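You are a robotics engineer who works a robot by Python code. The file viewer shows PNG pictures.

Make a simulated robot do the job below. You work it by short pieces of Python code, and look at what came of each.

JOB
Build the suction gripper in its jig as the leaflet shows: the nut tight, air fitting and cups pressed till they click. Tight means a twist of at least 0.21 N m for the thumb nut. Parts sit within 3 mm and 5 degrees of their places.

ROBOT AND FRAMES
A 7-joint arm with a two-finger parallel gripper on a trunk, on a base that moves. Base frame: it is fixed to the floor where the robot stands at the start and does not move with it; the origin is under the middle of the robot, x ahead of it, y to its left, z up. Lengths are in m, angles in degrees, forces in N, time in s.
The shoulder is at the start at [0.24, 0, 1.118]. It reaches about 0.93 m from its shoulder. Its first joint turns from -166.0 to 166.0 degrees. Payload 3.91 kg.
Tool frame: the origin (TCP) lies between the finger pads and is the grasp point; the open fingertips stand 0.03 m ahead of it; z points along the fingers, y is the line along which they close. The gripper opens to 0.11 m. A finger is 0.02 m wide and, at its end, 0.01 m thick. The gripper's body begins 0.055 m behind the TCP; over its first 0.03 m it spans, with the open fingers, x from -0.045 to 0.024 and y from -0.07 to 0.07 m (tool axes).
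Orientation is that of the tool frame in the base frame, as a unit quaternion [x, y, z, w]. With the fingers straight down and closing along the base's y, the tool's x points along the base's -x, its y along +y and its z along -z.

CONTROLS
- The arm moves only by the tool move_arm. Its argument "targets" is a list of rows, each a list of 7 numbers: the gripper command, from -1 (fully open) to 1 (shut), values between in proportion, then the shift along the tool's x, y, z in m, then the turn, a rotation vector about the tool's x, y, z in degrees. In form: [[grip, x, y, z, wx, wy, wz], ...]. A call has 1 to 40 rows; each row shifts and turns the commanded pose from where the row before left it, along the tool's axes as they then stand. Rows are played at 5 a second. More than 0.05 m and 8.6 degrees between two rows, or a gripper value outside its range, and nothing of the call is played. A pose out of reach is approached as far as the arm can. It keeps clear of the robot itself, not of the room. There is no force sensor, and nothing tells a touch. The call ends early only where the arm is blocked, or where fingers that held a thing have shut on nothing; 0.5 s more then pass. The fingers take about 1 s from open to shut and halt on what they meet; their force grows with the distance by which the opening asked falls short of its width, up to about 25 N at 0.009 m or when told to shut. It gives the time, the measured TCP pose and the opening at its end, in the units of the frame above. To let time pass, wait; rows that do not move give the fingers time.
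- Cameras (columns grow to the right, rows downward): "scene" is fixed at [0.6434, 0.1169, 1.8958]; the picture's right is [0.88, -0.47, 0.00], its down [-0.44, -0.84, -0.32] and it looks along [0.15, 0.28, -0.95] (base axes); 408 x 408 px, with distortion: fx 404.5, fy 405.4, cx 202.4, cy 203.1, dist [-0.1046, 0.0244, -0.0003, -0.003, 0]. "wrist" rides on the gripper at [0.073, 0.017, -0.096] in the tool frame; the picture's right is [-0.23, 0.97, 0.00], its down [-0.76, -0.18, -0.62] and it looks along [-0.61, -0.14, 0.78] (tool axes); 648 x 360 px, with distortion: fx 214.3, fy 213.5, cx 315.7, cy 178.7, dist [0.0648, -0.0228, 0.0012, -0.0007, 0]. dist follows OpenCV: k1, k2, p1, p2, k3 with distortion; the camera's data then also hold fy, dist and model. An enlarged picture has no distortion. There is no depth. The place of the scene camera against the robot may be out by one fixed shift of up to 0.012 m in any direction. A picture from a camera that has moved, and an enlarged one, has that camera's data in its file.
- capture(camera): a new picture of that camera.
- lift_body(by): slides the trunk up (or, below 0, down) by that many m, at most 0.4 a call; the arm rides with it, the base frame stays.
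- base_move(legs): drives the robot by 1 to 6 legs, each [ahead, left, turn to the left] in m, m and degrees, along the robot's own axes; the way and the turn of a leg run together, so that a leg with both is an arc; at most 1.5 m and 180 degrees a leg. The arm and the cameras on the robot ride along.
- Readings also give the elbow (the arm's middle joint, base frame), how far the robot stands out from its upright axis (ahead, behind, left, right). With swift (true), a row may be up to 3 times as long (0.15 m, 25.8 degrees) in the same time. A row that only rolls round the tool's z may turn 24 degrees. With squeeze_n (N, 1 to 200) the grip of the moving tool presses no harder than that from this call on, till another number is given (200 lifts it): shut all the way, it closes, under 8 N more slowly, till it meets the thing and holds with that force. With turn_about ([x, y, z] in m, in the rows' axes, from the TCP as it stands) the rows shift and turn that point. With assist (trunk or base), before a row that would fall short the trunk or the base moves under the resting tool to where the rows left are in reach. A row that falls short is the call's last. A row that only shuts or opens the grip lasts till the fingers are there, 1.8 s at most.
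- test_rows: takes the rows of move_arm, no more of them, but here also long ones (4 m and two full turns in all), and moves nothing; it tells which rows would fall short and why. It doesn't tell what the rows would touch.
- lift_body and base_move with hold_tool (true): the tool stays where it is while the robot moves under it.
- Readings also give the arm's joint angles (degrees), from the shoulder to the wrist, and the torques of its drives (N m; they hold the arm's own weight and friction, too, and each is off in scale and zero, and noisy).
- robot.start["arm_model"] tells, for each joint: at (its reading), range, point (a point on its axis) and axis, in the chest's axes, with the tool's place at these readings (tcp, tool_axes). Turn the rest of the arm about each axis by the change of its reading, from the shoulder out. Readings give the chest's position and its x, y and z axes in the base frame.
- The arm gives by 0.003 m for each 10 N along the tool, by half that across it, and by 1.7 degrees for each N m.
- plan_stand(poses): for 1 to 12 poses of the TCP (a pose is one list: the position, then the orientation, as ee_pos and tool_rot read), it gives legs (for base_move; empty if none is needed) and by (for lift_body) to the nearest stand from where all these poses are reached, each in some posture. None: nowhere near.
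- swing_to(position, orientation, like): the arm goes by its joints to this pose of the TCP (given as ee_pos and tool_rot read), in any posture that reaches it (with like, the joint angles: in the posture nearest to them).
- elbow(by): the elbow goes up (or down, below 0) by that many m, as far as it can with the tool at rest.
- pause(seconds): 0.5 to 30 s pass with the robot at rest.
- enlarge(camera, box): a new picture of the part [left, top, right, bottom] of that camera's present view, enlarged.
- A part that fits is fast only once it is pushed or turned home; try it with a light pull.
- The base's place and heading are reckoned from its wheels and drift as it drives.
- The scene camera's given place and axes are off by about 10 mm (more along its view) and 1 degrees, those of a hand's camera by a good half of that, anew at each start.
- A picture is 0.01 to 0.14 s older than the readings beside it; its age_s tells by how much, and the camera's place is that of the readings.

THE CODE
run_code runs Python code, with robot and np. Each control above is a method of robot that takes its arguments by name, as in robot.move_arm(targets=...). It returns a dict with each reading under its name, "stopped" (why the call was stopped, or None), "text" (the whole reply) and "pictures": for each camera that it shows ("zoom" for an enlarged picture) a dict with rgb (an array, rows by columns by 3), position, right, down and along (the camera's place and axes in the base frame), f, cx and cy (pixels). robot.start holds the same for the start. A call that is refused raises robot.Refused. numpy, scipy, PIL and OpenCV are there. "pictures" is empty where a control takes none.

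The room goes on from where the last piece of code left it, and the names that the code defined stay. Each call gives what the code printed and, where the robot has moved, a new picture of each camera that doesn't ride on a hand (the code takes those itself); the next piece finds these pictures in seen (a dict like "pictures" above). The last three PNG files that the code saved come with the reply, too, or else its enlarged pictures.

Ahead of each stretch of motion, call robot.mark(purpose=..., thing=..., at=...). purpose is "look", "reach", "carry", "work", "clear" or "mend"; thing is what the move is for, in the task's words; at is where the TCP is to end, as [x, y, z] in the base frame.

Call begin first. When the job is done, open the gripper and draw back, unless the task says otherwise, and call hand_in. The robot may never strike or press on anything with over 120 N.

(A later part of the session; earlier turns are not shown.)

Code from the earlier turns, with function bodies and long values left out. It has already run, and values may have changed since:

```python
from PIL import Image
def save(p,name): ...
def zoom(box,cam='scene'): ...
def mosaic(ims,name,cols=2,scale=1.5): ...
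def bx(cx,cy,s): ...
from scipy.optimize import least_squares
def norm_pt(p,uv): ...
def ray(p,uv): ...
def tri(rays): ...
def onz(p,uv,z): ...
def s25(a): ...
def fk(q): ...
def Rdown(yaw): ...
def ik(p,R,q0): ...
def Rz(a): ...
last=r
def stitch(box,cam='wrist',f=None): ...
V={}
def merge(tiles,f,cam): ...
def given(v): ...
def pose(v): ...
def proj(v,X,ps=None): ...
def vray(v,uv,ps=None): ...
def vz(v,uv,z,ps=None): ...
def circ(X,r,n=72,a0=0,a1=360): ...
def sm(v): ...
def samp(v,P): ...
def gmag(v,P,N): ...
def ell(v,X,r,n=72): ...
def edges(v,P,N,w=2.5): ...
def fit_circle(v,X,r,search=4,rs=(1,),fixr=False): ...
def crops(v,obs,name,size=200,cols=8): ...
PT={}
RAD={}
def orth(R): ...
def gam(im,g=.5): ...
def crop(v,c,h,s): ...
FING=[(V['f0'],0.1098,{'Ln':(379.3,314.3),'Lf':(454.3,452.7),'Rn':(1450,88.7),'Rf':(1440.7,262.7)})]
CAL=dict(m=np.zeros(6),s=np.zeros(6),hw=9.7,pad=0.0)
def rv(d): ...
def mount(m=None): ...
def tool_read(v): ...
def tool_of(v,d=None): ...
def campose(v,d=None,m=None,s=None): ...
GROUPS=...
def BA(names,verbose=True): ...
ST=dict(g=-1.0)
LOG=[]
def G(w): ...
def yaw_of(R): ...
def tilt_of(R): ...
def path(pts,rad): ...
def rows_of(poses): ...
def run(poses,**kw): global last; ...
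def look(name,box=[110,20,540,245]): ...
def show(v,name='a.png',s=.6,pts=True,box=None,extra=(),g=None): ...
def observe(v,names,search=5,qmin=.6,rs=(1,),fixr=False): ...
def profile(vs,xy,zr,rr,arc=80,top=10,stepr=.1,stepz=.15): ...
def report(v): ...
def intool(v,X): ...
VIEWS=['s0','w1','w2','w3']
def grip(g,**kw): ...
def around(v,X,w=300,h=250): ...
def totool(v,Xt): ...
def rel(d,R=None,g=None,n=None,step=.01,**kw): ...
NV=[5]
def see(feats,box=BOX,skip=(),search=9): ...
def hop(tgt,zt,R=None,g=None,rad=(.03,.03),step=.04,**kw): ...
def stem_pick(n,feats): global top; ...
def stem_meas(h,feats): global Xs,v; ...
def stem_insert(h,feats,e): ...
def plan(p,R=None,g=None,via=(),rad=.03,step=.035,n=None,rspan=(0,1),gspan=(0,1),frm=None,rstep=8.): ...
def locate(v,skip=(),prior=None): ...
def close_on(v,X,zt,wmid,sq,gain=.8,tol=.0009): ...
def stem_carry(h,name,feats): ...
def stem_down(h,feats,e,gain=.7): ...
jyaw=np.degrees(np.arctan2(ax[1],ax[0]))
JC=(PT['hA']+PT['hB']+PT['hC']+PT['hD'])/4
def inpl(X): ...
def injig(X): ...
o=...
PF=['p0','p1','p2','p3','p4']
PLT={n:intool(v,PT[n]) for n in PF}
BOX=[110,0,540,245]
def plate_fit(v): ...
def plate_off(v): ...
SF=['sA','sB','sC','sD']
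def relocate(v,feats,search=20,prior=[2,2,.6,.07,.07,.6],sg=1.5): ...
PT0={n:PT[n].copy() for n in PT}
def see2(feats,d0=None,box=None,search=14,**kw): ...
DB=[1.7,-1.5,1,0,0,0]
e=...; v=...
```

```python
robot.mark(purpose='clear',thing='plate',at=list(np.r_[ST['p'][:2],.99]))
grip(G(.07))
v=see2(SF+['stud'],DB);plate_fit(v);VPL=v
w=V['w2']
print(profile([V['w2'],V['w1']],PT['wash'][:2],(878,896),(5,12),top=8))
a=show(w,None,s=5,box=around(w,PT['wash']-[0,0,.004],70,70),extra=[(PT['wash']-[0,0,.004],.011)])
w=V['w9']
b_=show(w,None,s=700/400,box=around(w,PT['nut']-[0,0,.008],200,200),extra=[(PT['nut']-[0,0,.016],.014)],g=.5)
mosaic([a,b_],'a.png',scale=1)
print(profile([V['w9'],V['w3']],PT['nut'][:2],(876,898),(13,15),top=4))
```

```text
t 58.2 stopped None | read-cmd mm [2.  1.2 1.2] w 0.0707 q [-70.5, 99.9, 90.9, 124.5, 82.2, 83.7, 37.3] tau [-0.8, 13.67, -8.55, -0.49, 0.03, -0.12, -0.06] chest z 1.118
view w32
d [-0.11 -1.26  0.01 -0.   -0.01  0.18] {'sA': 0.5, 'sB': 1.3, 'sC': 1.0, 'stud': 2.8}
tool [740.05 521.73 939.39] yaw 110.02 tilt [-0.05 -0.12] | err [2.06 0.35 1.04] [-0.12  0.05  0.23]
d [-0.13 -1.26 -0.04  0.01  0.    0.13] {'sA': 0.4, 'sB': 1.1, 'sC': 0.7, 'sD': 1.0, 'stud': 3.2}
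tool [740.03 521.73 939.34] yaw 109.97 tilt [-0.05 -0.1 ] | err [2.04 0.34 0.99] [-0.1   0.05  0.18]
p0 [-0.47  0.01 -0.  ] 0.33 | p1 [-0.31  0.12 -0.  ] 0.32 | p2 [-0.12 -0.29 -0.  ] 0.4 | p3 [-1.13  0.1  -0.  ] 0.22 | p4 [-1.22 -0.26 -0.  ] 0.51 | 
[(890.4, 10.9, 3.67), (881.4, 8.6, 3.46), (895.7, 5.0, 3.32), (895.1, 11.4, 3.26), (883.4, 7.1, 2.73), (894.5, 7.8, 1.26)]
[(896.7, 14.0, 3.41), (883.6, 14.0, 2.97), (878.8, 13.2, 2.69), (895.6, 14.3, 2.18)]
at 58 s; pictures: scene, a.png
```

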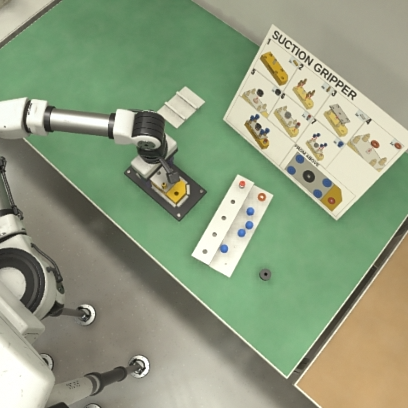

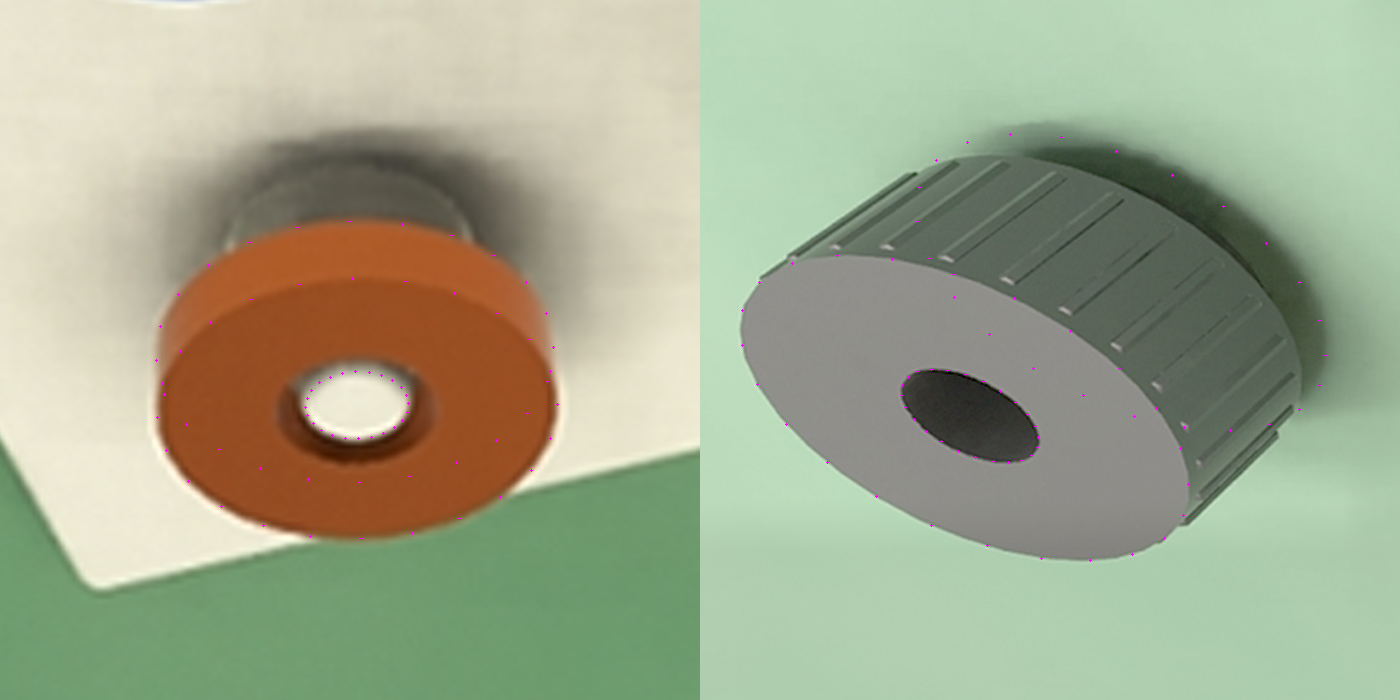

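```python
tgt=np.r_[PT['wash'][:2],.9205]
robot.mark(purpose='reach',thing='washer',at=list(tgt))
run(hop(tgt-[.0008,.0009,.0003],.995,g=G(.038),rad=(.02,.05),gspan=(.2,.7)))
WF=['wash','wpin','fit','c4','c3','c2']
v=see(WF,box=[60,0,590,245],search=14);print(intool(v,PT['wash']));show(v,s=.5);
```

```text
t 61.6 stopped None | read-cmd mm [-1.8  2.4 -0.4] w 0.0377 q [-25.6, 98.5, 97.4, 90.9, 81.6, 82.3, 26.6] tau [-0.69, 18.44, -9.3, -0.95, 0.04, -0.14, 0.0] chest z 1.118
view w33
d [ 1.44 -0.5   0.21 -0.02  0.03 -0.  ] {'wash': 0.3, 'wpin': 0.1, 'c4': 0.3, 'c3': 0.4, 'c2': 0.2}
tool [947.84 344.87 919.75] yaw 109.82 tilt [ 0.19 -0.16] | err [-0.28  1.65 -0.45] [-0.16 -0.19  0.02]
[ 0.9755 -0.7106 25.1764]
at 62 s; pictures: scene, a.png
```

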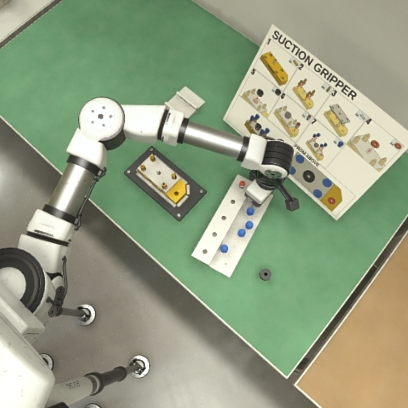

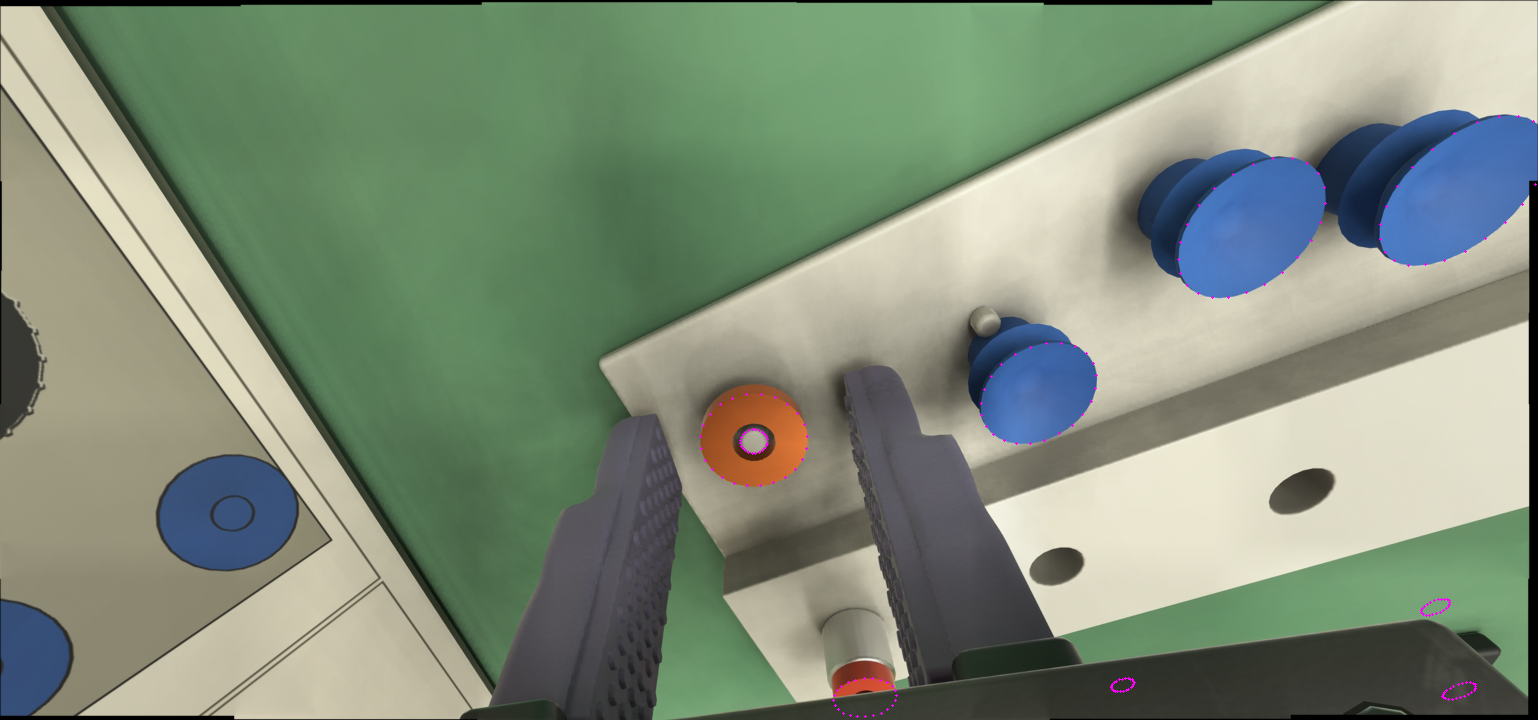

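```python
VIEWS.append('w33')
grip(1,squeeze_n=15)
u=see(WF,box=[60,0,590,245],search=12,skip=['wash'])
WT=intool(u,vz(u,u['obs']['wash']['uv'],PT['wash'][2]));print(WT)
o=fit_circle(u,totool(u,WT),.0044,3,(.95,1,1.05));print(intool(u,o['X']),o['r'])
assert .019<last['gripper_width']<.023
tgt=np.r_[(JC-ST['R']@np.r_[WT[:2],0]*1e-3)[:2],PT['stud'][2]+(WT[2]+4+4)*1e-3]
robot.mark(purpose='carry',thing='washer',at=list(np.r_[tgt[:2],.9485]))
run(hop(tgt-[.0016,.0003,.0005],.992,rad=(.055,.02)))
v=see2(SF+['stud'],DB)
o=fit_circle(v,totool(v,WT),.011,4);print(intool(v,o['X']),o['r'],o['q'],(o['X']-PT['stud'])*1e3)
show(v,s=1,box=around(v,totool(v,[20,3,23]),450,620),extra=[(o['X'],.011)]);
```

```text
t 63.0 stopped None | read-cmd mm [-1.7  2.5 -0.5] w 0.0208 q [-25.6, 98.5, 97.4, 90.9, 81.6, 82.3, 26.6] tau [-0.46, 18.56, -9.25, -0.89, -0.01, -0.07, -0.04] chest z 1.118
view w34
d [ 1.41 -0.51  0.17 -0.02  0.04  0.01] {'wpin': 0.3, 'c4': 0.2, 'c3': 0.5, 'c2': 0.3}
tool [947.86 344.95 919.61] yaw 109.83 tilt [ 0.19 -0.17] | err [-0.26  1.73 -0.59] [-0.17 -0.19  0.03]
Traceback (most recent call last):
  File "code46", line 5, in <module>
    WT=intool(u,vz(u,u['obs']['wash']['uv'],PT['wash'][2]));print(WT)
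                     ~~~~~~~~^^^^^^^^
KeyError: 'wash'
at 63 s; pictures: scene, 838_zoom.png, 839_zoom.png, 840_zoom.png
```

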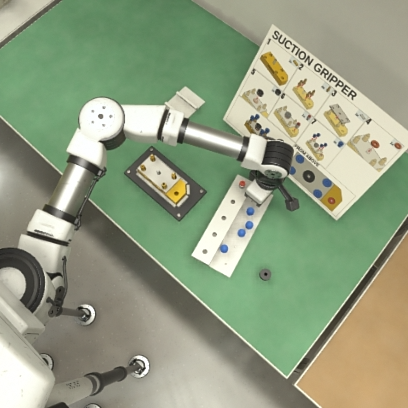

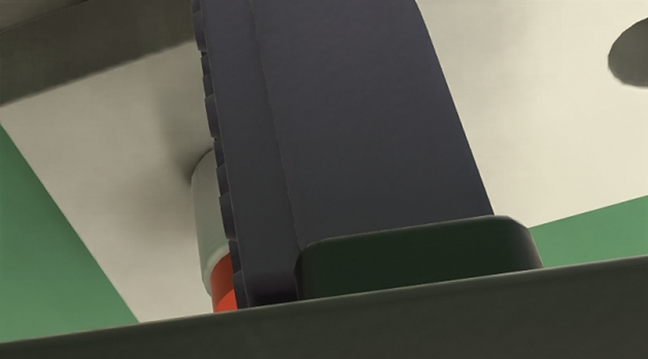

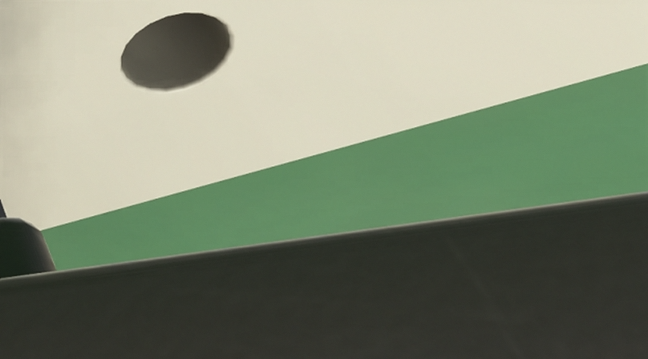

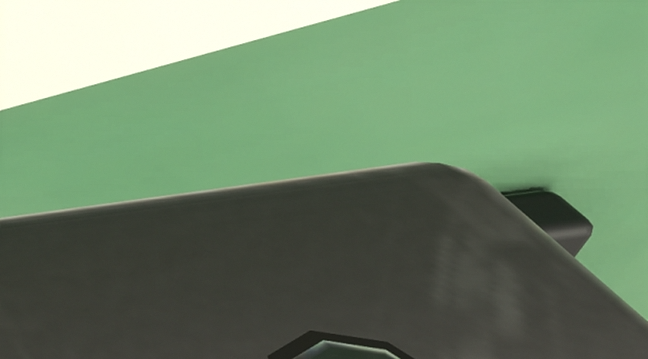

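```python
WT=intool(u,PT['wash']);WT[1]=0
o=fit_circle(u,totool(u,WT),.011,5,fixr=True);print(intool(u,o['X']),o['r'],o['q'])
o2=fit_circle(u,o['X'],.0044,2,(.95,1,1.05));print(intool(u,o2['X']),o2['r'],o2['q'])
show(u,s=3,box=around(u,PT['wash'],170,170),pts=False,extra=[(o['X'],.011),(o2['X'],o2['r'])]);
```

```text
[ 0.9961 -0.0946 25.0352] 0.011 0.7916666666666666
[ 0.9813 -0.1084 25.0352] 0.004420190939444612 1.0
at 63 s; pictures: a.png
```

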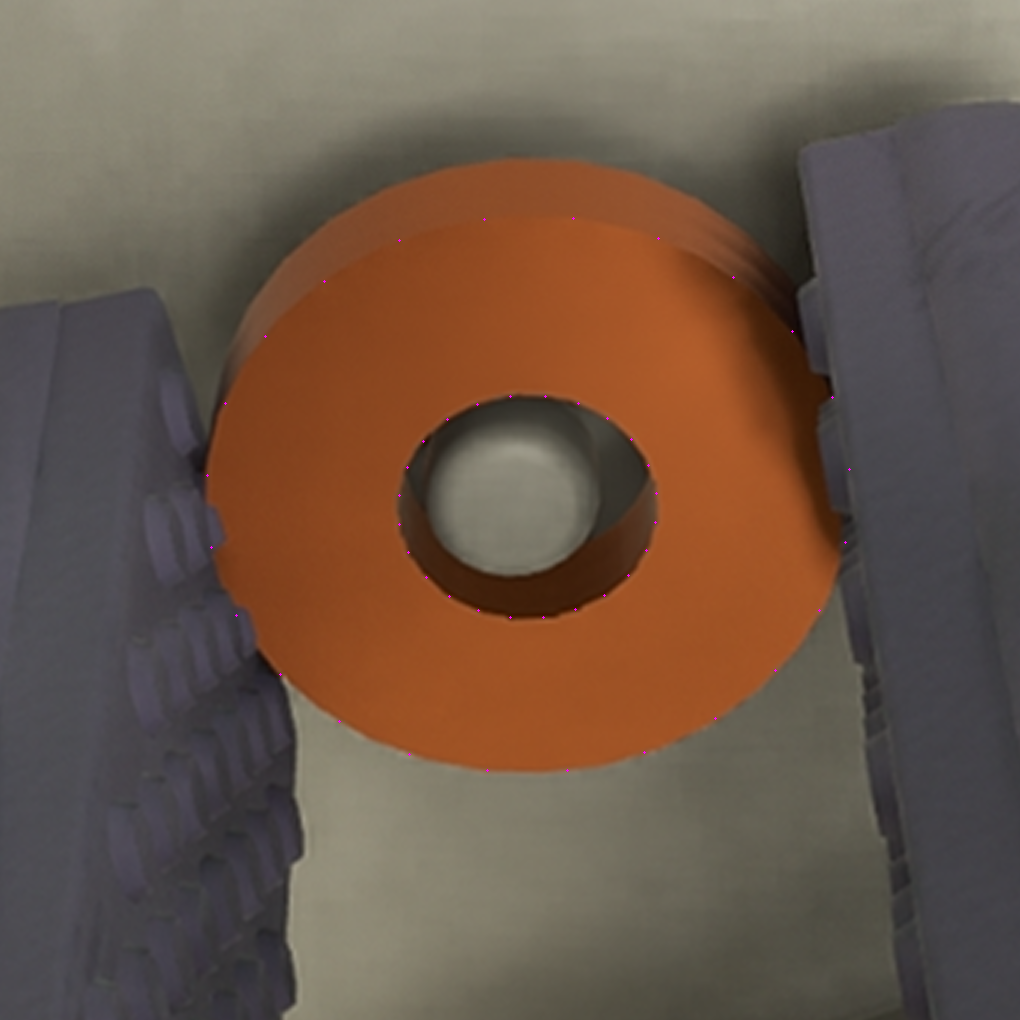

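```python
WT=intool(u,o2['X'])
tgt=np.r_[(JC-ST['R']@np.r_[WT[:2],0]*1e-3)[:2],PT['stud'][2]+(WT[2]+4+4)*1e-3]
robot.mark(purpose='carry',thing='washer',at=list(np.r_[tgt[:2],.9485]))
run(hop(tgt-[.0016,.0003,.0005],.99,rad=(.055,.02)))
v=see2(SF+['stud'],DB)
o=fit_circle(v,totool(v,WT),.011,4,fixr=True);print(intool(v,o['X']),o['r'],o['q'],(o['X']-PT['stud'])*1e3)
show(v,s=1,box=around(v,totool(v,[20,3,23]),450,620),extra=[(o['X'],.011)]);
```

```text
t 66.2 stopped None | read-cmd mm [-1.6  2.4  0.6] w 0.0208 q [-71.5, 101.9, 87.4, 124.6, 78.9, 85.4, 37.9] tau [-0.58, 13.22, -7.98, -1.03, 0.07, -0.17, -0.06] chest z 1.117
view w35
d [ 1.07 -1.95  0.5  -0.   -0.    0.14] {'sC': 0.8, 'sD': 1.0}
tool [737.03 522.64 965.18] yaw 109.96 tilt [-0.01  0.12] | err [-0.23  0.29 -0.29] [0.12 0.01 0.16]
d [ 1.06 -1.95  0.5  -0.   -0.    0.15] {'sC': 0.8, 'sD': 1.0}
tool [737.03 522.64 965.18] yaw 109.96 tilt [-0.01  0.12] | err [-0.23  0.29 -0.29] [0.12 0.01 0.16]
[ 0.9717 -0.0989 25.0352] 0.011 0.7361111111111112 [-1.851   0.06    7.2083]
at 66 s; pictures: scene, a.png
```

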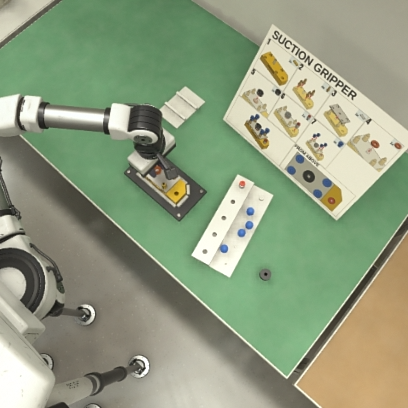

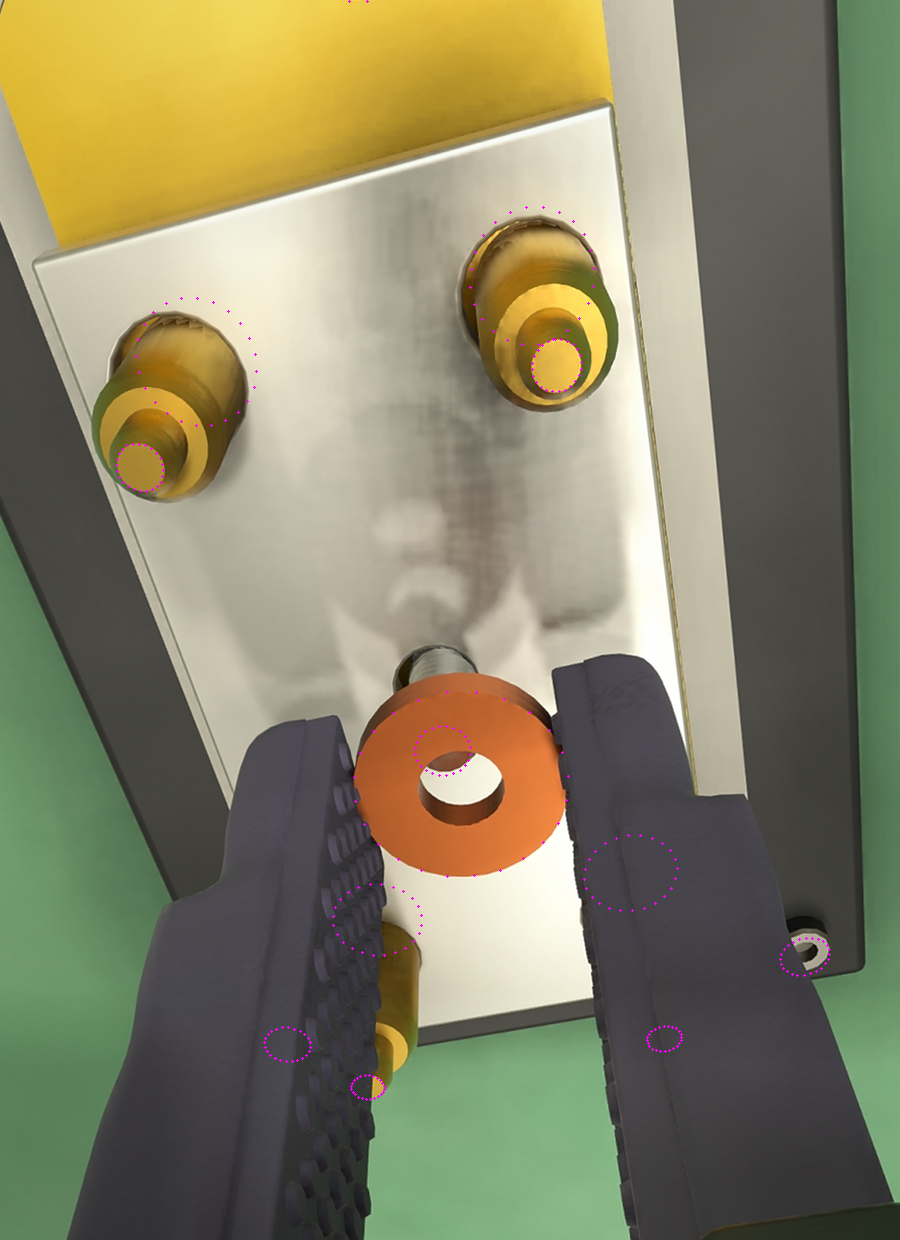

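```python
vv=Rz(jyaw)@[1,0,0]
for h in 'ABCD': PT['s'+h]=PT['h'+h]+[0,0,.0334]+vv*.0004
def arc_fit(v,X,r,search=8):
    o=fit_circle(v,X,r,search,fixr=True);return o
def wash_meas():
    global v
    v=see2(SF+['stud'],[1.2,-1.2,.5,0,0,.1])
    o=fit_circle(v,totool(v,WT),.011,4,fixr=True);s=arc_fit(v,PT['stud'],RAD['stud'],4)
    print('hand',intool(v,o['X']),'off',(o['X']-PT['stud'])*1e3,'stud arc',((s['X']-PT['stud'])*1e3,s['q']) if s else None)
    show(v,s=2.5,box=around(v,o['X'],200,200),extra=[(o['X'],.011)]);return (o['X']-PT['stud'])*1e3
rel([1.2,-.3,-2.4])
e=wash_meas()
```

```text
t 66.9 stopped None | read-cmd mm [-0.7  1.1  0.4] w 0.0208 q [-71.1, 101.7, 87.8, 124.3, 79.2, 85.2, 37.9] tau [-0.28, 13.51, -8.44, -1.32, 0.06, -0.15, -0.07] chest z 1.1169
view w36
d [ 0.98 -1.15 -0.54 -0.01  0.    0.17] {'sB': 0.6, 'sC': 0.3, 'sD': 0.1}
tool [738.87 522.88 963.16] yaw 110.0 tilt [-0.03  0.06] | err [0.41 0.83 0.09] [0.06 0.03 0.21]
d [ 0.98 -1.15 -0.54 -0.01  0.    0.17] {'sB': 0.6, 'sC': 0.3, 'sD': 0.1}
tool [738.87 522.89 963.16] yaw 110.0 tilt [-0.03  0.06] | err [0.41 0.83 0.09] [0.06 0.03 0.21]
hand [ 0.9688 -0.097  25.0352] off [-0.019   0.2793  5.1863] stud arc (array([-0.2643,  0.0149,  0.    ]), 0.4166666666666667)
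at 67 s; pictures: scene, a.png
```

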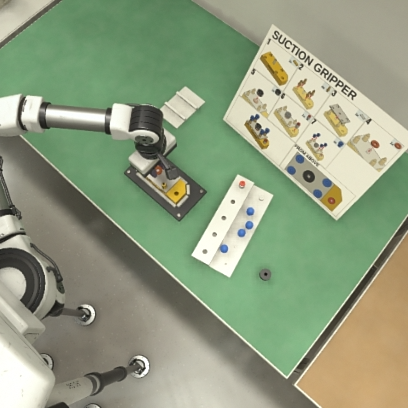

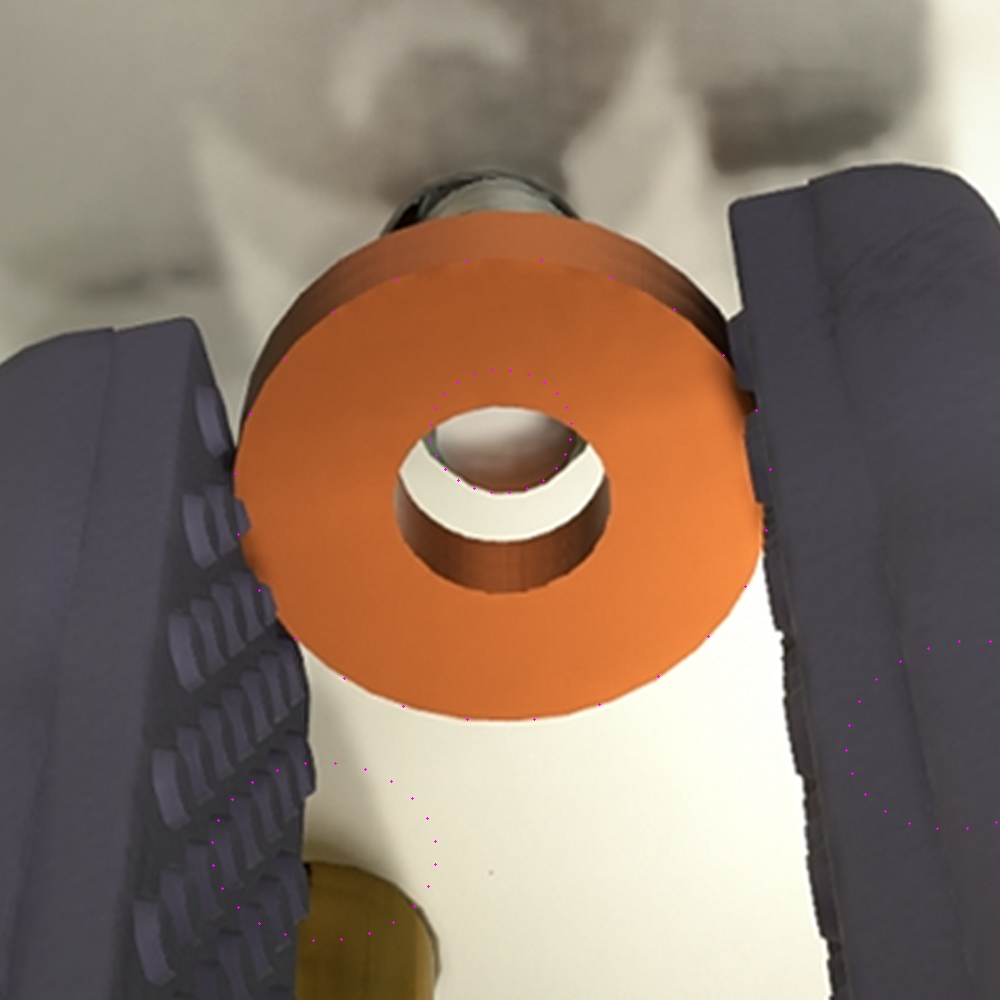

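```python
rel([-.2,-.2,-15.2],step=.004)
e=wash_meas()
```

```text
t 68.2 stopped None | read-cmd mm [1.4 2.7 0.7] w 0.0208 q [-70.7, 100.9, 89.7, 124.5, 80.9, 84.2, 37.5] tau [-0.92, 13.27, -8.2, -0.78, 0.08, -0.2, 0.01] chest z 1.117
view w37
d [ 0.54 -1.21  0.62  0.01 -0.01  0.28] {'sB': 1.0, 'sC': 0.9, 'sD': 0.3, 'stud': 1.7}
tool [739.31 522.54 949.07] yaw 110.16 tilt [0.   0.08] | err [1.05 0.69 1.2 ] [ 0.08 -0.    0.37]
d [ 0.53 -1.21  0.62  0.01 -0.01  0.28] {'sB': 1.0, 'sC': 0.9, 'sD': 0.3, 'stud': 1.7}
tool [739.31 522.54 949.07] yaw 110.16 tilt [0.   0.08] | err [1.05 0.69 1.2 ] [ 0.08 -0.    0.37]
hand [ 0.9767 -0.1053 25.0352] off [ 0.4463 -0.0574 -8.8997] stud arc (array([-0.162 , -0.0238,  0.    ]), 1.0)
at 68 s; pictures: scene, a.png
```

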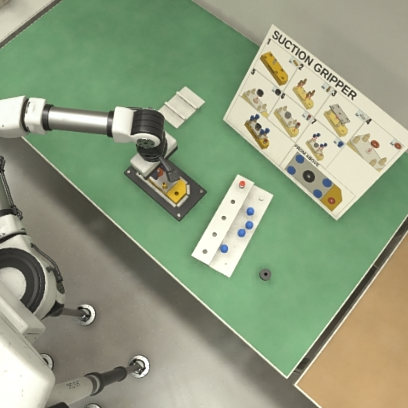

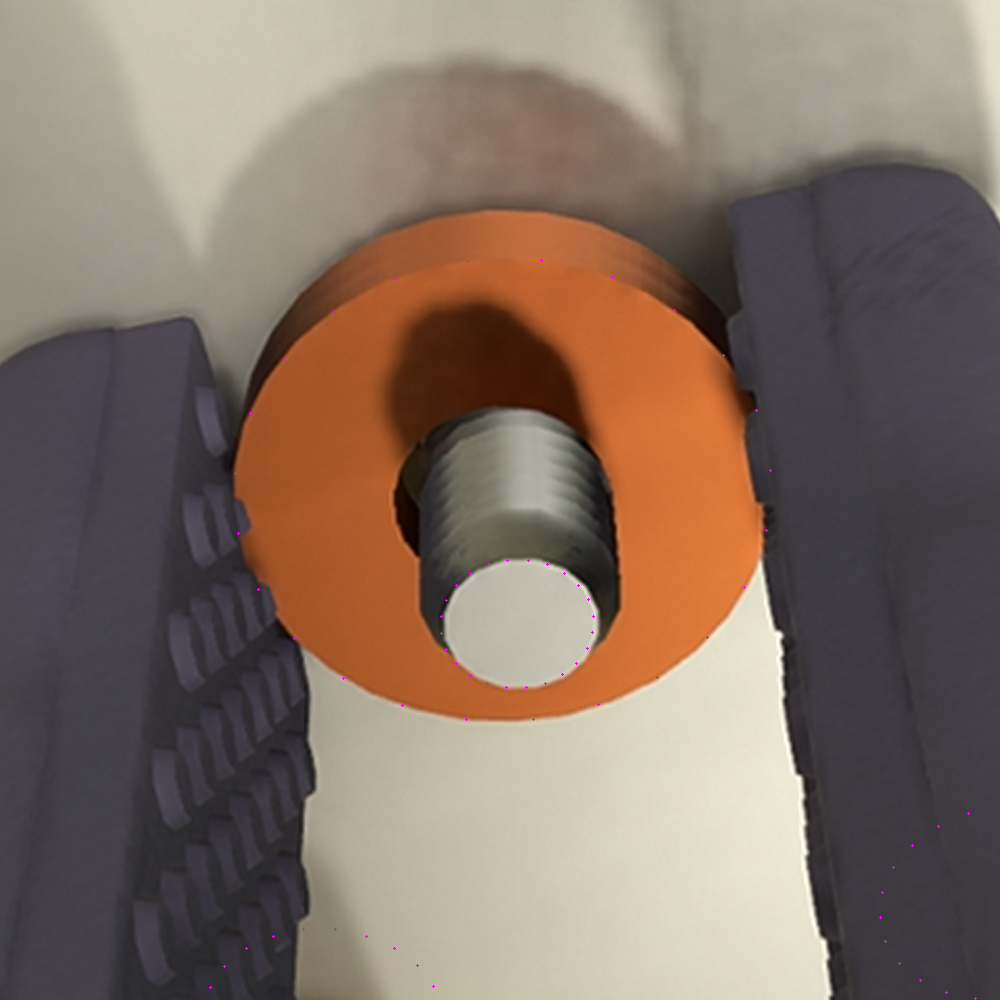

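```python
robot.mark(purpose='clear',thing='washer',at=list(np.r_[ST['p'][:2],.99]))
grip(G(.038))
v=see2(SF+['stud'],[1.2,-1.2,.5,0,0,.1]);VW=v
print(profile([v],PT['stud'][:2]+[.0004,0],(912,928),(10.5,11.5),top=4))
a=show(v,None,s=2,box=around(v,PT['stud']-[0,0,.01],200,200),extra=[(np.r_[PT['stud'][:2],.922],.011)]);Image.fromarray(a).save('b.png')
w=V['w4'];bb=[int(a) for a in around(w,PT0['t1']-[0,0,.015])]
for uv in [(748,147),(890,165),(955,418),(1043,420),(1115,710),(222,548),(112,596)]:
    o_,d_=vray(w,np.array(uv)/2+bb[:2],mount());print(((o_+d_*(.0096-o_[0])/d_[0])*1e3).round(1))
tgt=np.r_[PT['nut'][:2],.914]
ps=hop(tgt-[.0003,.0012,.0003],.992,R=Rdown(200),g=G(.046),rad=(.02,.055),rspan=(.08,.9),gspan=(.2,.7))
print(len(ps),robot.test_rows(targets=rows_of(ps))['text'])
robot.mark(purpose='reach',thing='thumb nut',at=list(tgt))
run(ps)
NF=['nut','nuth','pin1','pin2','c1','c2','c3','c4']
v=see(NF,box=[20,0,590,245],search=18);print(intool(v,PT['nut']));show(v,s=.5);
```

```text
t 69.0 stopped None | read-cmd mm [1.4 2.8 0.5] w 0.038 q [-70.7, 100.8, 89.7, 124.5, 81.0, 84.2, 37.5] tau [-0.5, 13.95, -8.44, -1.01, -0.02, -0.08, -0.03] chest z 1.117
view w38
d [ 0.44 -1.2   0.6   0.01 -0.01  0.32] {'sA': 0.7, 'sB': 0.6, 'sC': 0.6, 'sD': 0.2, 'stud': 2.0}
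tool [739.23 522.59 948.84] yaw 110.2 tilt [0.01 0.08] | err [0.97 0.74 0.97] [ 0.08 -0.01  0.41]
d [ 0.44 -1.2   0.6   0.01 -0.01  0.32] {'sA': 0.7, 'sB': 0.6, 'sC': 0.6, 'sD': 0.2, 'stud': 2.0}
tool [739.23 522.59 948.84] yaw 110.2 tilt [0.01 0.08] | err [0.97 0.74 0.97] [ 0.08 -0.01  0.41]
[(921.6, 11.0, 3.63), (917.5, 11.0, 3.56), (912.0, 11.0, 2.23), (913.6, 10.6, 2.1)]
[ 9.6  9.6 30.3]
[ 9.6 16.2 25.3]
[ 9.6 16.5  2.3]
[ 9.6 19.9  1. ]
[  9.6  19.6 -17.9]
[  9.6 -15.3   3.2]
[  9.6 -20.    1.1]
23 every row is in reach
t 73.7 stopped None | read-cmd mm [0.3 2.4 2.5] w 0.0455 q [-11.4, 102.8, 99.5, 105.7, 80.0, 77.8, -91.4] tau [-0.54, 16.6, -9.16, -0.88, -0.03, -0.08, -0.05] chest z 1.1183
view w39
d [ 1.85  0.67  0.65  0.03 -0.06 -0.04] {'nuth': 0.1, 'pin1': 1.8, 'c1': 0.4, 'c2': 0.2}
tool [854.64 167.89 915.54] yaw -160.08 tilt [-0.04  0.26] | err [2.23 2.81 1.84] [ 0.26  0.04 -0.08]
[-2.3749  0.9398 18.8605]
at 74 s; pictures: scene, b.png, a.png
```

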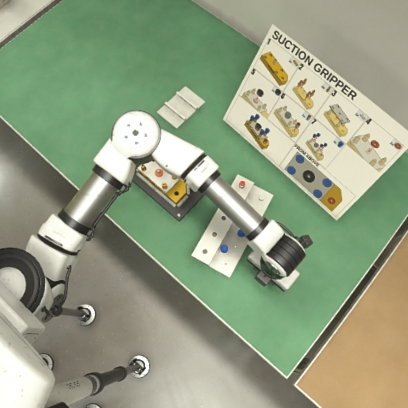

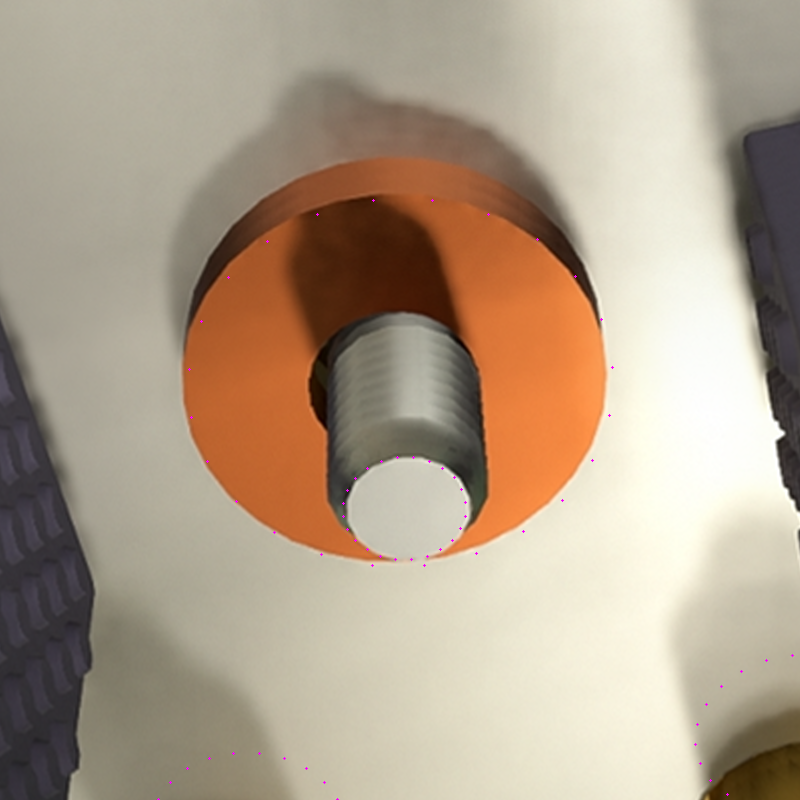

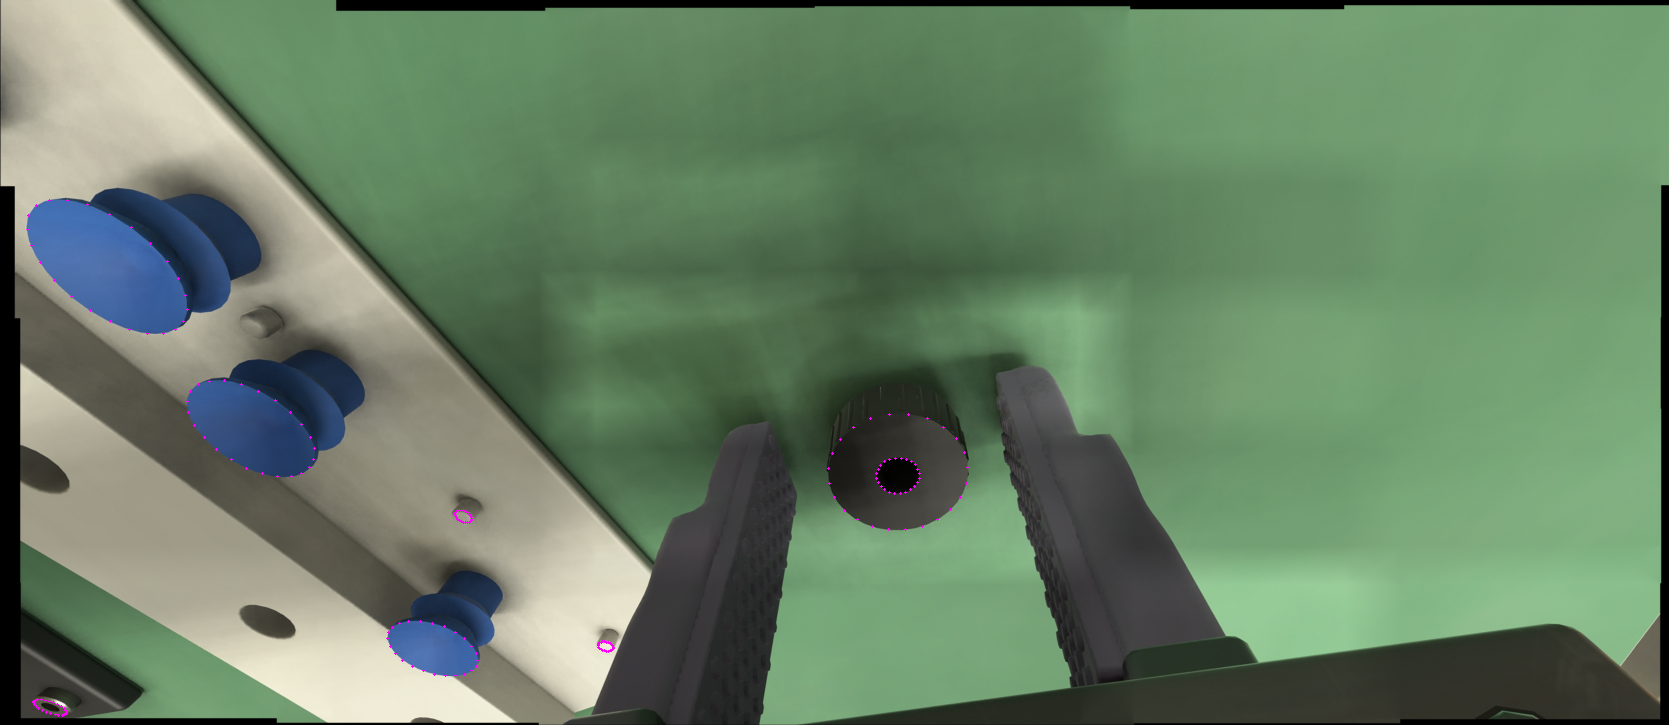

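```python
observe(v,['nut','c3','k4'],4,fixr=True);v['obs'].pop('pin1',None);print(v['obs'].keys())
VIEWS.append('w39')
def BA(names,verbose=True):
    ws=[k for k in names if V[k]['cam']=='wrist']
    cnt={}
    for k in names:
        for n in V[k]['obs']: cnt[n]=cnt.get(n,0)+1
    pts=[n for n in cnt if cnt[n]>=2];ix={n:i for i,n in enumerate(pts)}
    O={k:([ix[n] for n in V[k]['obs'] if n in ix],np.array([o['uv'] for n,o in V[k]['obs'].items() if n in ix]),np.array([o.get('s',.4 if o['q']>.9 else .8) for n,o in V[k]['obs'].items() if n in ix])) for k in names}
    x0=np.r_[CAL['m'],CAL['s'],CAL['hw'],CAL['pad'],CAL.get('fx',0),np.ravel([V[k].get('d',np.zeros(6)) for k in ws]),np.ravel([PT[n]*1e3 for n in pts])]
    def un(x): return x[:6],x[6:12],x[12],x[13],x[14],dict(zip(ws,x[15:15+6*len(ws)].reshape(-1,6))),x[15+6*len(ws):].reshape(-1,3)*1e-3
    def rob(e): return np.sign(e)*np.sqrt(4*np.log1p(e*e/4))
    def f(x):
        m,s,hw,pad,fx,D,P=un(x);res=[m/[4,4,4,.5,.5,.5],s/[12,12,15,.8,.8,.8],[(hw-9.8)/.4,(pad-.5)/.5,fx/1.]]
        for k in names:
            i,uv,sg=O[k];res.append(rob(((proj(V[k],P[i],campose(V[k],D.get(k),m,s))-uv)/sg[:,None]).ravel()))
            if k in D: res.append(D[k]/V[k].get('sig',[.4,.4,.4,.06,.06,.06]))
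        for g in GROUPS:
            z=np.array([P[ix[n],2] for n in g if n in ix])
            if len(z)>1: res.append((z-z.mean())/1e-4)
        for v,w,c in FING:
            for n,uv in c.items():
                X=[hw*1e-3*(1 if n[1]=='n' else -1)+fx*1e-3,(w/2+pad*1e-3)*(1 if n[0]=='R' else -1),.03];res.append((proj(v,X,mount(m))-uv)/2.)
        return np.concatenate(res)
    sol=least_squares(f,x0,x_scale='jac');m,s,hw,pad,fx,D,P=un(sol.x);CAL.update(m=m,s=s,hw=hw,pad=pad,fx=fx)
    sd=np.sqrt(np.diag(np.linalg.pinv(sol.jac.T@sol.jac)))
    for k in ws: V[k]['d']=D[k]
    for k in names: V[k]['pose']=campose(V[k])
    for n in pts: PT[n]=P[ix[n]]
    print('cost',round(2*sol.cost,1),'dof',len(sol.fun)-len(x0),'m',m.round(2),'+-',sd[:6].round(2),'hw,pad,fx',round(hw,2),round(pad,2),round(fx,2))
    for k in names:
        i,uv,sg=O[k];e=np.linalg.norm(proj(V[k],P[i])-uv,axis=1);print(k,D[k].round(2) if k in D else '','med',np.median(e).round(2),[(pts[j],round(float(a),1)) for j,a in zip(i,e) if a>1.2])
old={n:PT[n].copy() for n in PT}
BA(VIEWS)
for n in ['stud','hA','h5','nut','c1','fit']: print(n,PT[n],((PT[n]-old[n])*1e3).round(2))
for h in 'ABCD': PT['s'+h]=PT['h'+h]+[0,0,.0334]+vv*.0004+[.0002,0,0]
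JC=(PT['hA']+PT['hB']+PT['hC']+PT['hD'])/4
report(v);print(intool(v,PT['nut']))
```

```text
dict_keys(['nuth', 'c1', 'c2', 'nut', 'c3'])
cost 41.5 dof 195 m [-3.33 -4.45  7.11  0.41  0.12  0.02] +- [0.25 0.15 0.49 0.04 0.05 0.06] hw,pad,fx 9.66 0.85 0.67
s0  med 0.2 []
w1 [ 0.14  0.15  0.07 -0.04 -0.02 -0.03] med 0.14 []
w2 [ 0.05  0.22 -0.28  0.07  0.   -0.03] med 0.16 []
w3 [-0.07 -0.06 -0.55 -0.02  0.01  0.08] med 0.26 []
w5 [-0.18 -0.05  0.14 -0.05 -0.02  0.03] med 0.17 []
w9 [-0.09 -0.07 -0.07  0.01  0.02 -0.03] med 0.19 []
w15 [ 0.05  0.06 -0.    0.01 -0.01 -0.  ] med 0.05 []
w19 [-0.01 -0.3   0.13  0.01  0.01  0.  ] med 0.06 []
w33 [ 0.17  0.08  0.04 -0.    0.01  0.01] med 0.07 []
w39 [-0.04 -0.02  0.53  0.01 -0.   -0.02] med 0.07 []
stud [0.7383 0.5214 0.9335] [-0.96 -0.36  0.56]
hA [0.7085 0.5509 0.9095] [-0.98 -0.34  0.55]
h5 [0.7547 0.453  0.9095] [-0.98 -0.37  0.54]
nut [0.8517 0.1659 0.8971] [-0.98 -0.38  0.41]
c1 [0.7928 0.2699 0.9036] [-0.97 -0.4   0.44]
fit [0.9158 0.3944 0.918 ] [-0.95 -0.38  0.47]
tool [852.74 167.21 915.43] yaw -160.07 tilt [-0.1   0.24] | err [0.33 2.12 1.73] [ 0.24  0.1  -0.07]
[-1.394   0.9636 18.3326]
at 74 s; pictures: none, as the robot has not moved
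```

```python
close_on(v,PT['nut'],.9143,.038,200,gain=.8)
u=see(['c1','c2','c3'],box=[20,60,590,245],search=14)
o=fit_circle(u,PT['nuth'],.0043,12);NT=intool(u,o['X']);print(NT,o['r'],o['q'])
show(u,s=2.5,box=around(u,PT['nut'],220,220),pts=False,extra=[(o['X'],.014),(o['X'],o['r'])],g=.5);
```

```text
t 74.6 stopped None | read-cmd mm [1.1 2.2 1. ] w 0.0269 q [-11.2, 102.7, 99.7, 105.7, 80.1, 77.7, -91.6] tau [-0.31, 16.22, -8.86, -1.19, 0.06, -0.14, -0.07] chest z 1.1183
view w40
d [-0.51  0.03  0.15  0.    0.02 -0.01] {'c1': 0.1, 'c2': 0.1, 'c3': 0.1}
tool [852.22 166.15 914.27] yaw -160.03 tilt [-0.08  0.18] | err [0.62 2.1  1.48] [ 0.18  0.08 -0.03]
[-0.4956 -0.003  17.1556] 0.0043245742055399335 1.0
at 75 s; pictures: scene, a.png
```

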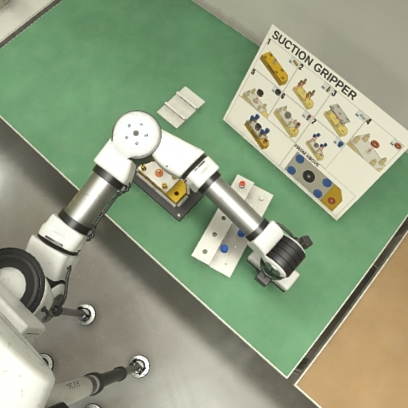

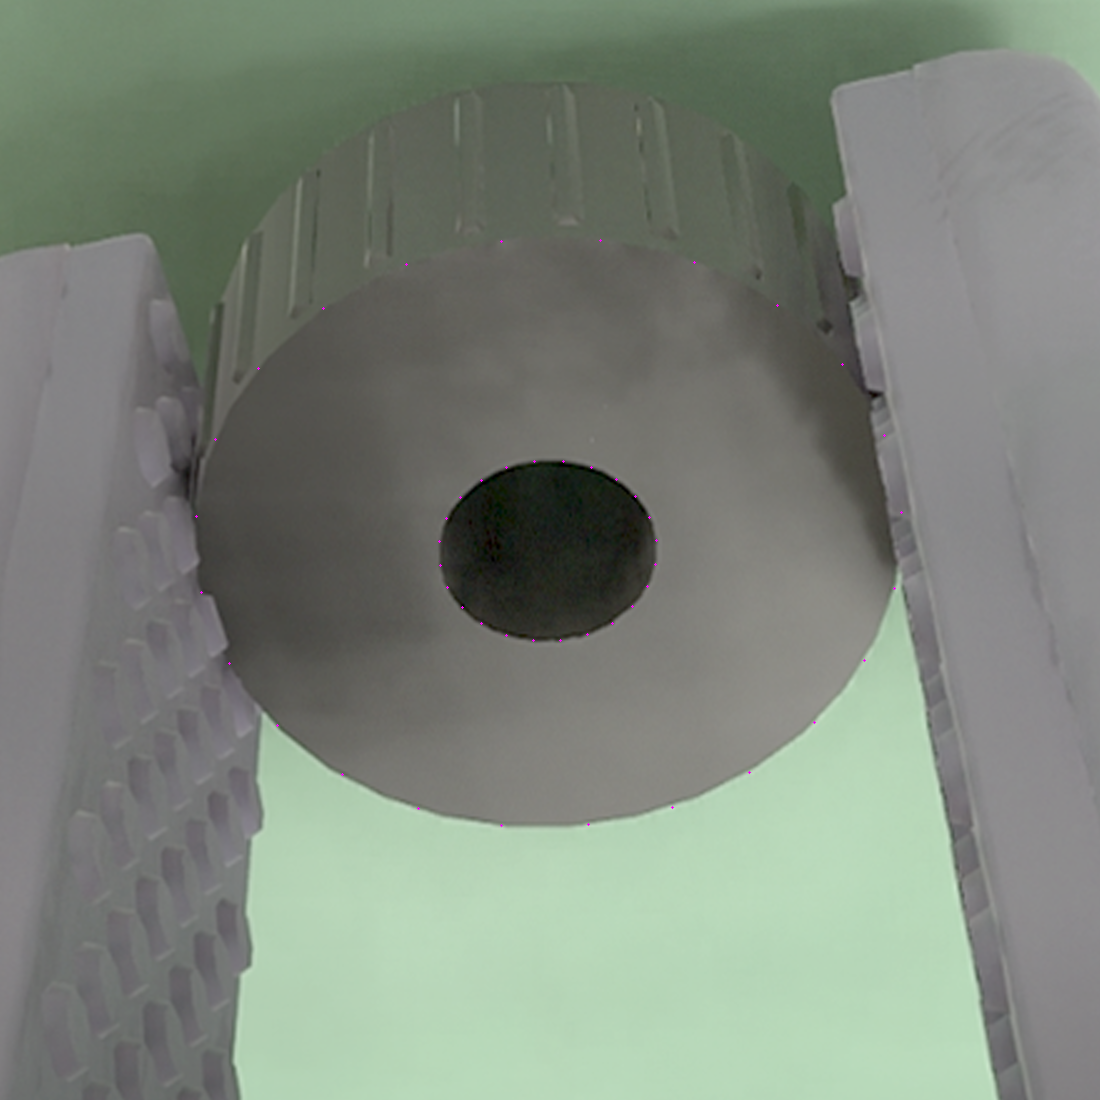

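```python
VW['pose']=campose(VW);relocate(VW,SF+['stud'],20);relocate(VW,SF+['stud'],6)
ds=vz(VW,VW['obs']['stud']['uv'],PT['stud'][2])-PT['stud']
for n in SF:
    X=vz(VW,VW['obs'][n]['uv'],PT[n][2])-ds;print(n,((X-PT['h'+n[1]])*1e3).round(2));PT[n]=X
Rn=Rdown(305)
tgt=np.r_[(PT['stud']-Rn@np.r_[NT[:2],0]*1e-3)[:2],PT['stud'][2]+(NT[2]+18+4)*1e-3]
ps=hop(tgt-[.0003,.0002,.0007],.995,R=Rn,rad=(.06,.02),rspan=(.03,.93))
print(len(ps),robot.test_rows(targets=rows_of(ps))['text'])
robot.mark(purpose='carry',thing='thumb nut',at=list(tgt-[0,0,.008]))
run(ps)
v=see2(SF,[.5,-1.2,0,0,0,.2])
o=fit_circle(v,totool(v,NT),.0043,4);print(intool(v,o['X']),o['r'],o['q'],(o['X']-PT['stud'])*1e3)
show(v,s=1,box=around(v,totool(v,[20,3,23]),550,620),extra=[(o['X'],.014)]);
```

```text
d [-0.69 -0.61  0.59  0.01 -0.    0.33] {'sA': 0.3, 'sB': 0.4, 'sC': 0.4, 'sD': 0.2, 'stud': 0.4}
tool [738.1  523.18 948.83] yaw 110.21 tilt [0.01 0.08] | err [-0.16  1.32  0.96] [ 0.08 -0.01  0.41]
d [-0.69 -0.61  0.59  0.01 -0.    0.33] {'sA': 0.3, 'sB': 0.4, 'sC': 0.4, 'sD': 0.2, 'stud': 0.4}
tool [738.1  523.18 948.83] yaw 110.21 tilt [0.01 0.08] | err [-0.16  1.32  0.96] [ 0.08 -0.01  0.41]
sA [ 0.13  0.35 33.4 ]
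sB [ 0.12  0.32 33.4 ]
sC [ 0.11  0.41 33.4 ]
sD [ 0.1   0.37 33.4 ]
24 every row is in reach
t 79.5 stopped None | read-cmd mm [1.6 2.1 0.2] w 0.0269 q [-71.3, 107.1, 89.2, 124.1, 75.5, 81.2, -156.0] tau [-0.2, 13.36, -8.18, -1.98, 0.08, -0.12, -0.08] chest z 1.1178
view w41
d [-0.85 -1.88  0.3  -0.   -0.    0.35] {'sA': 0.4, 'sB': 0.2, 'sD': 0.2}
tool [738.66 521.96 972.44] yaw -54.77 tilt [0.13 0.15] | err [0.91 0.36 0.49] [ 0.15 -0.13  0.23]
d [-0.85 -1.88  0.3  -0.   -0.    0.35] {'sA': 0.4, 'sB': 0.2, 'sD': 0.2}
tool [738.66 521.96 972.44] yaw -54.77 tilt [0.13 0.15] | err [0.91 0.36 0.49] [ 0.15 -0.13  0.23]
[-0.557  -0.001  17.1555] 0.004329122948564449 1.0 [ 0.6889  0.1618 21.7876]
at 80 s; pictures: scene, a.png
```

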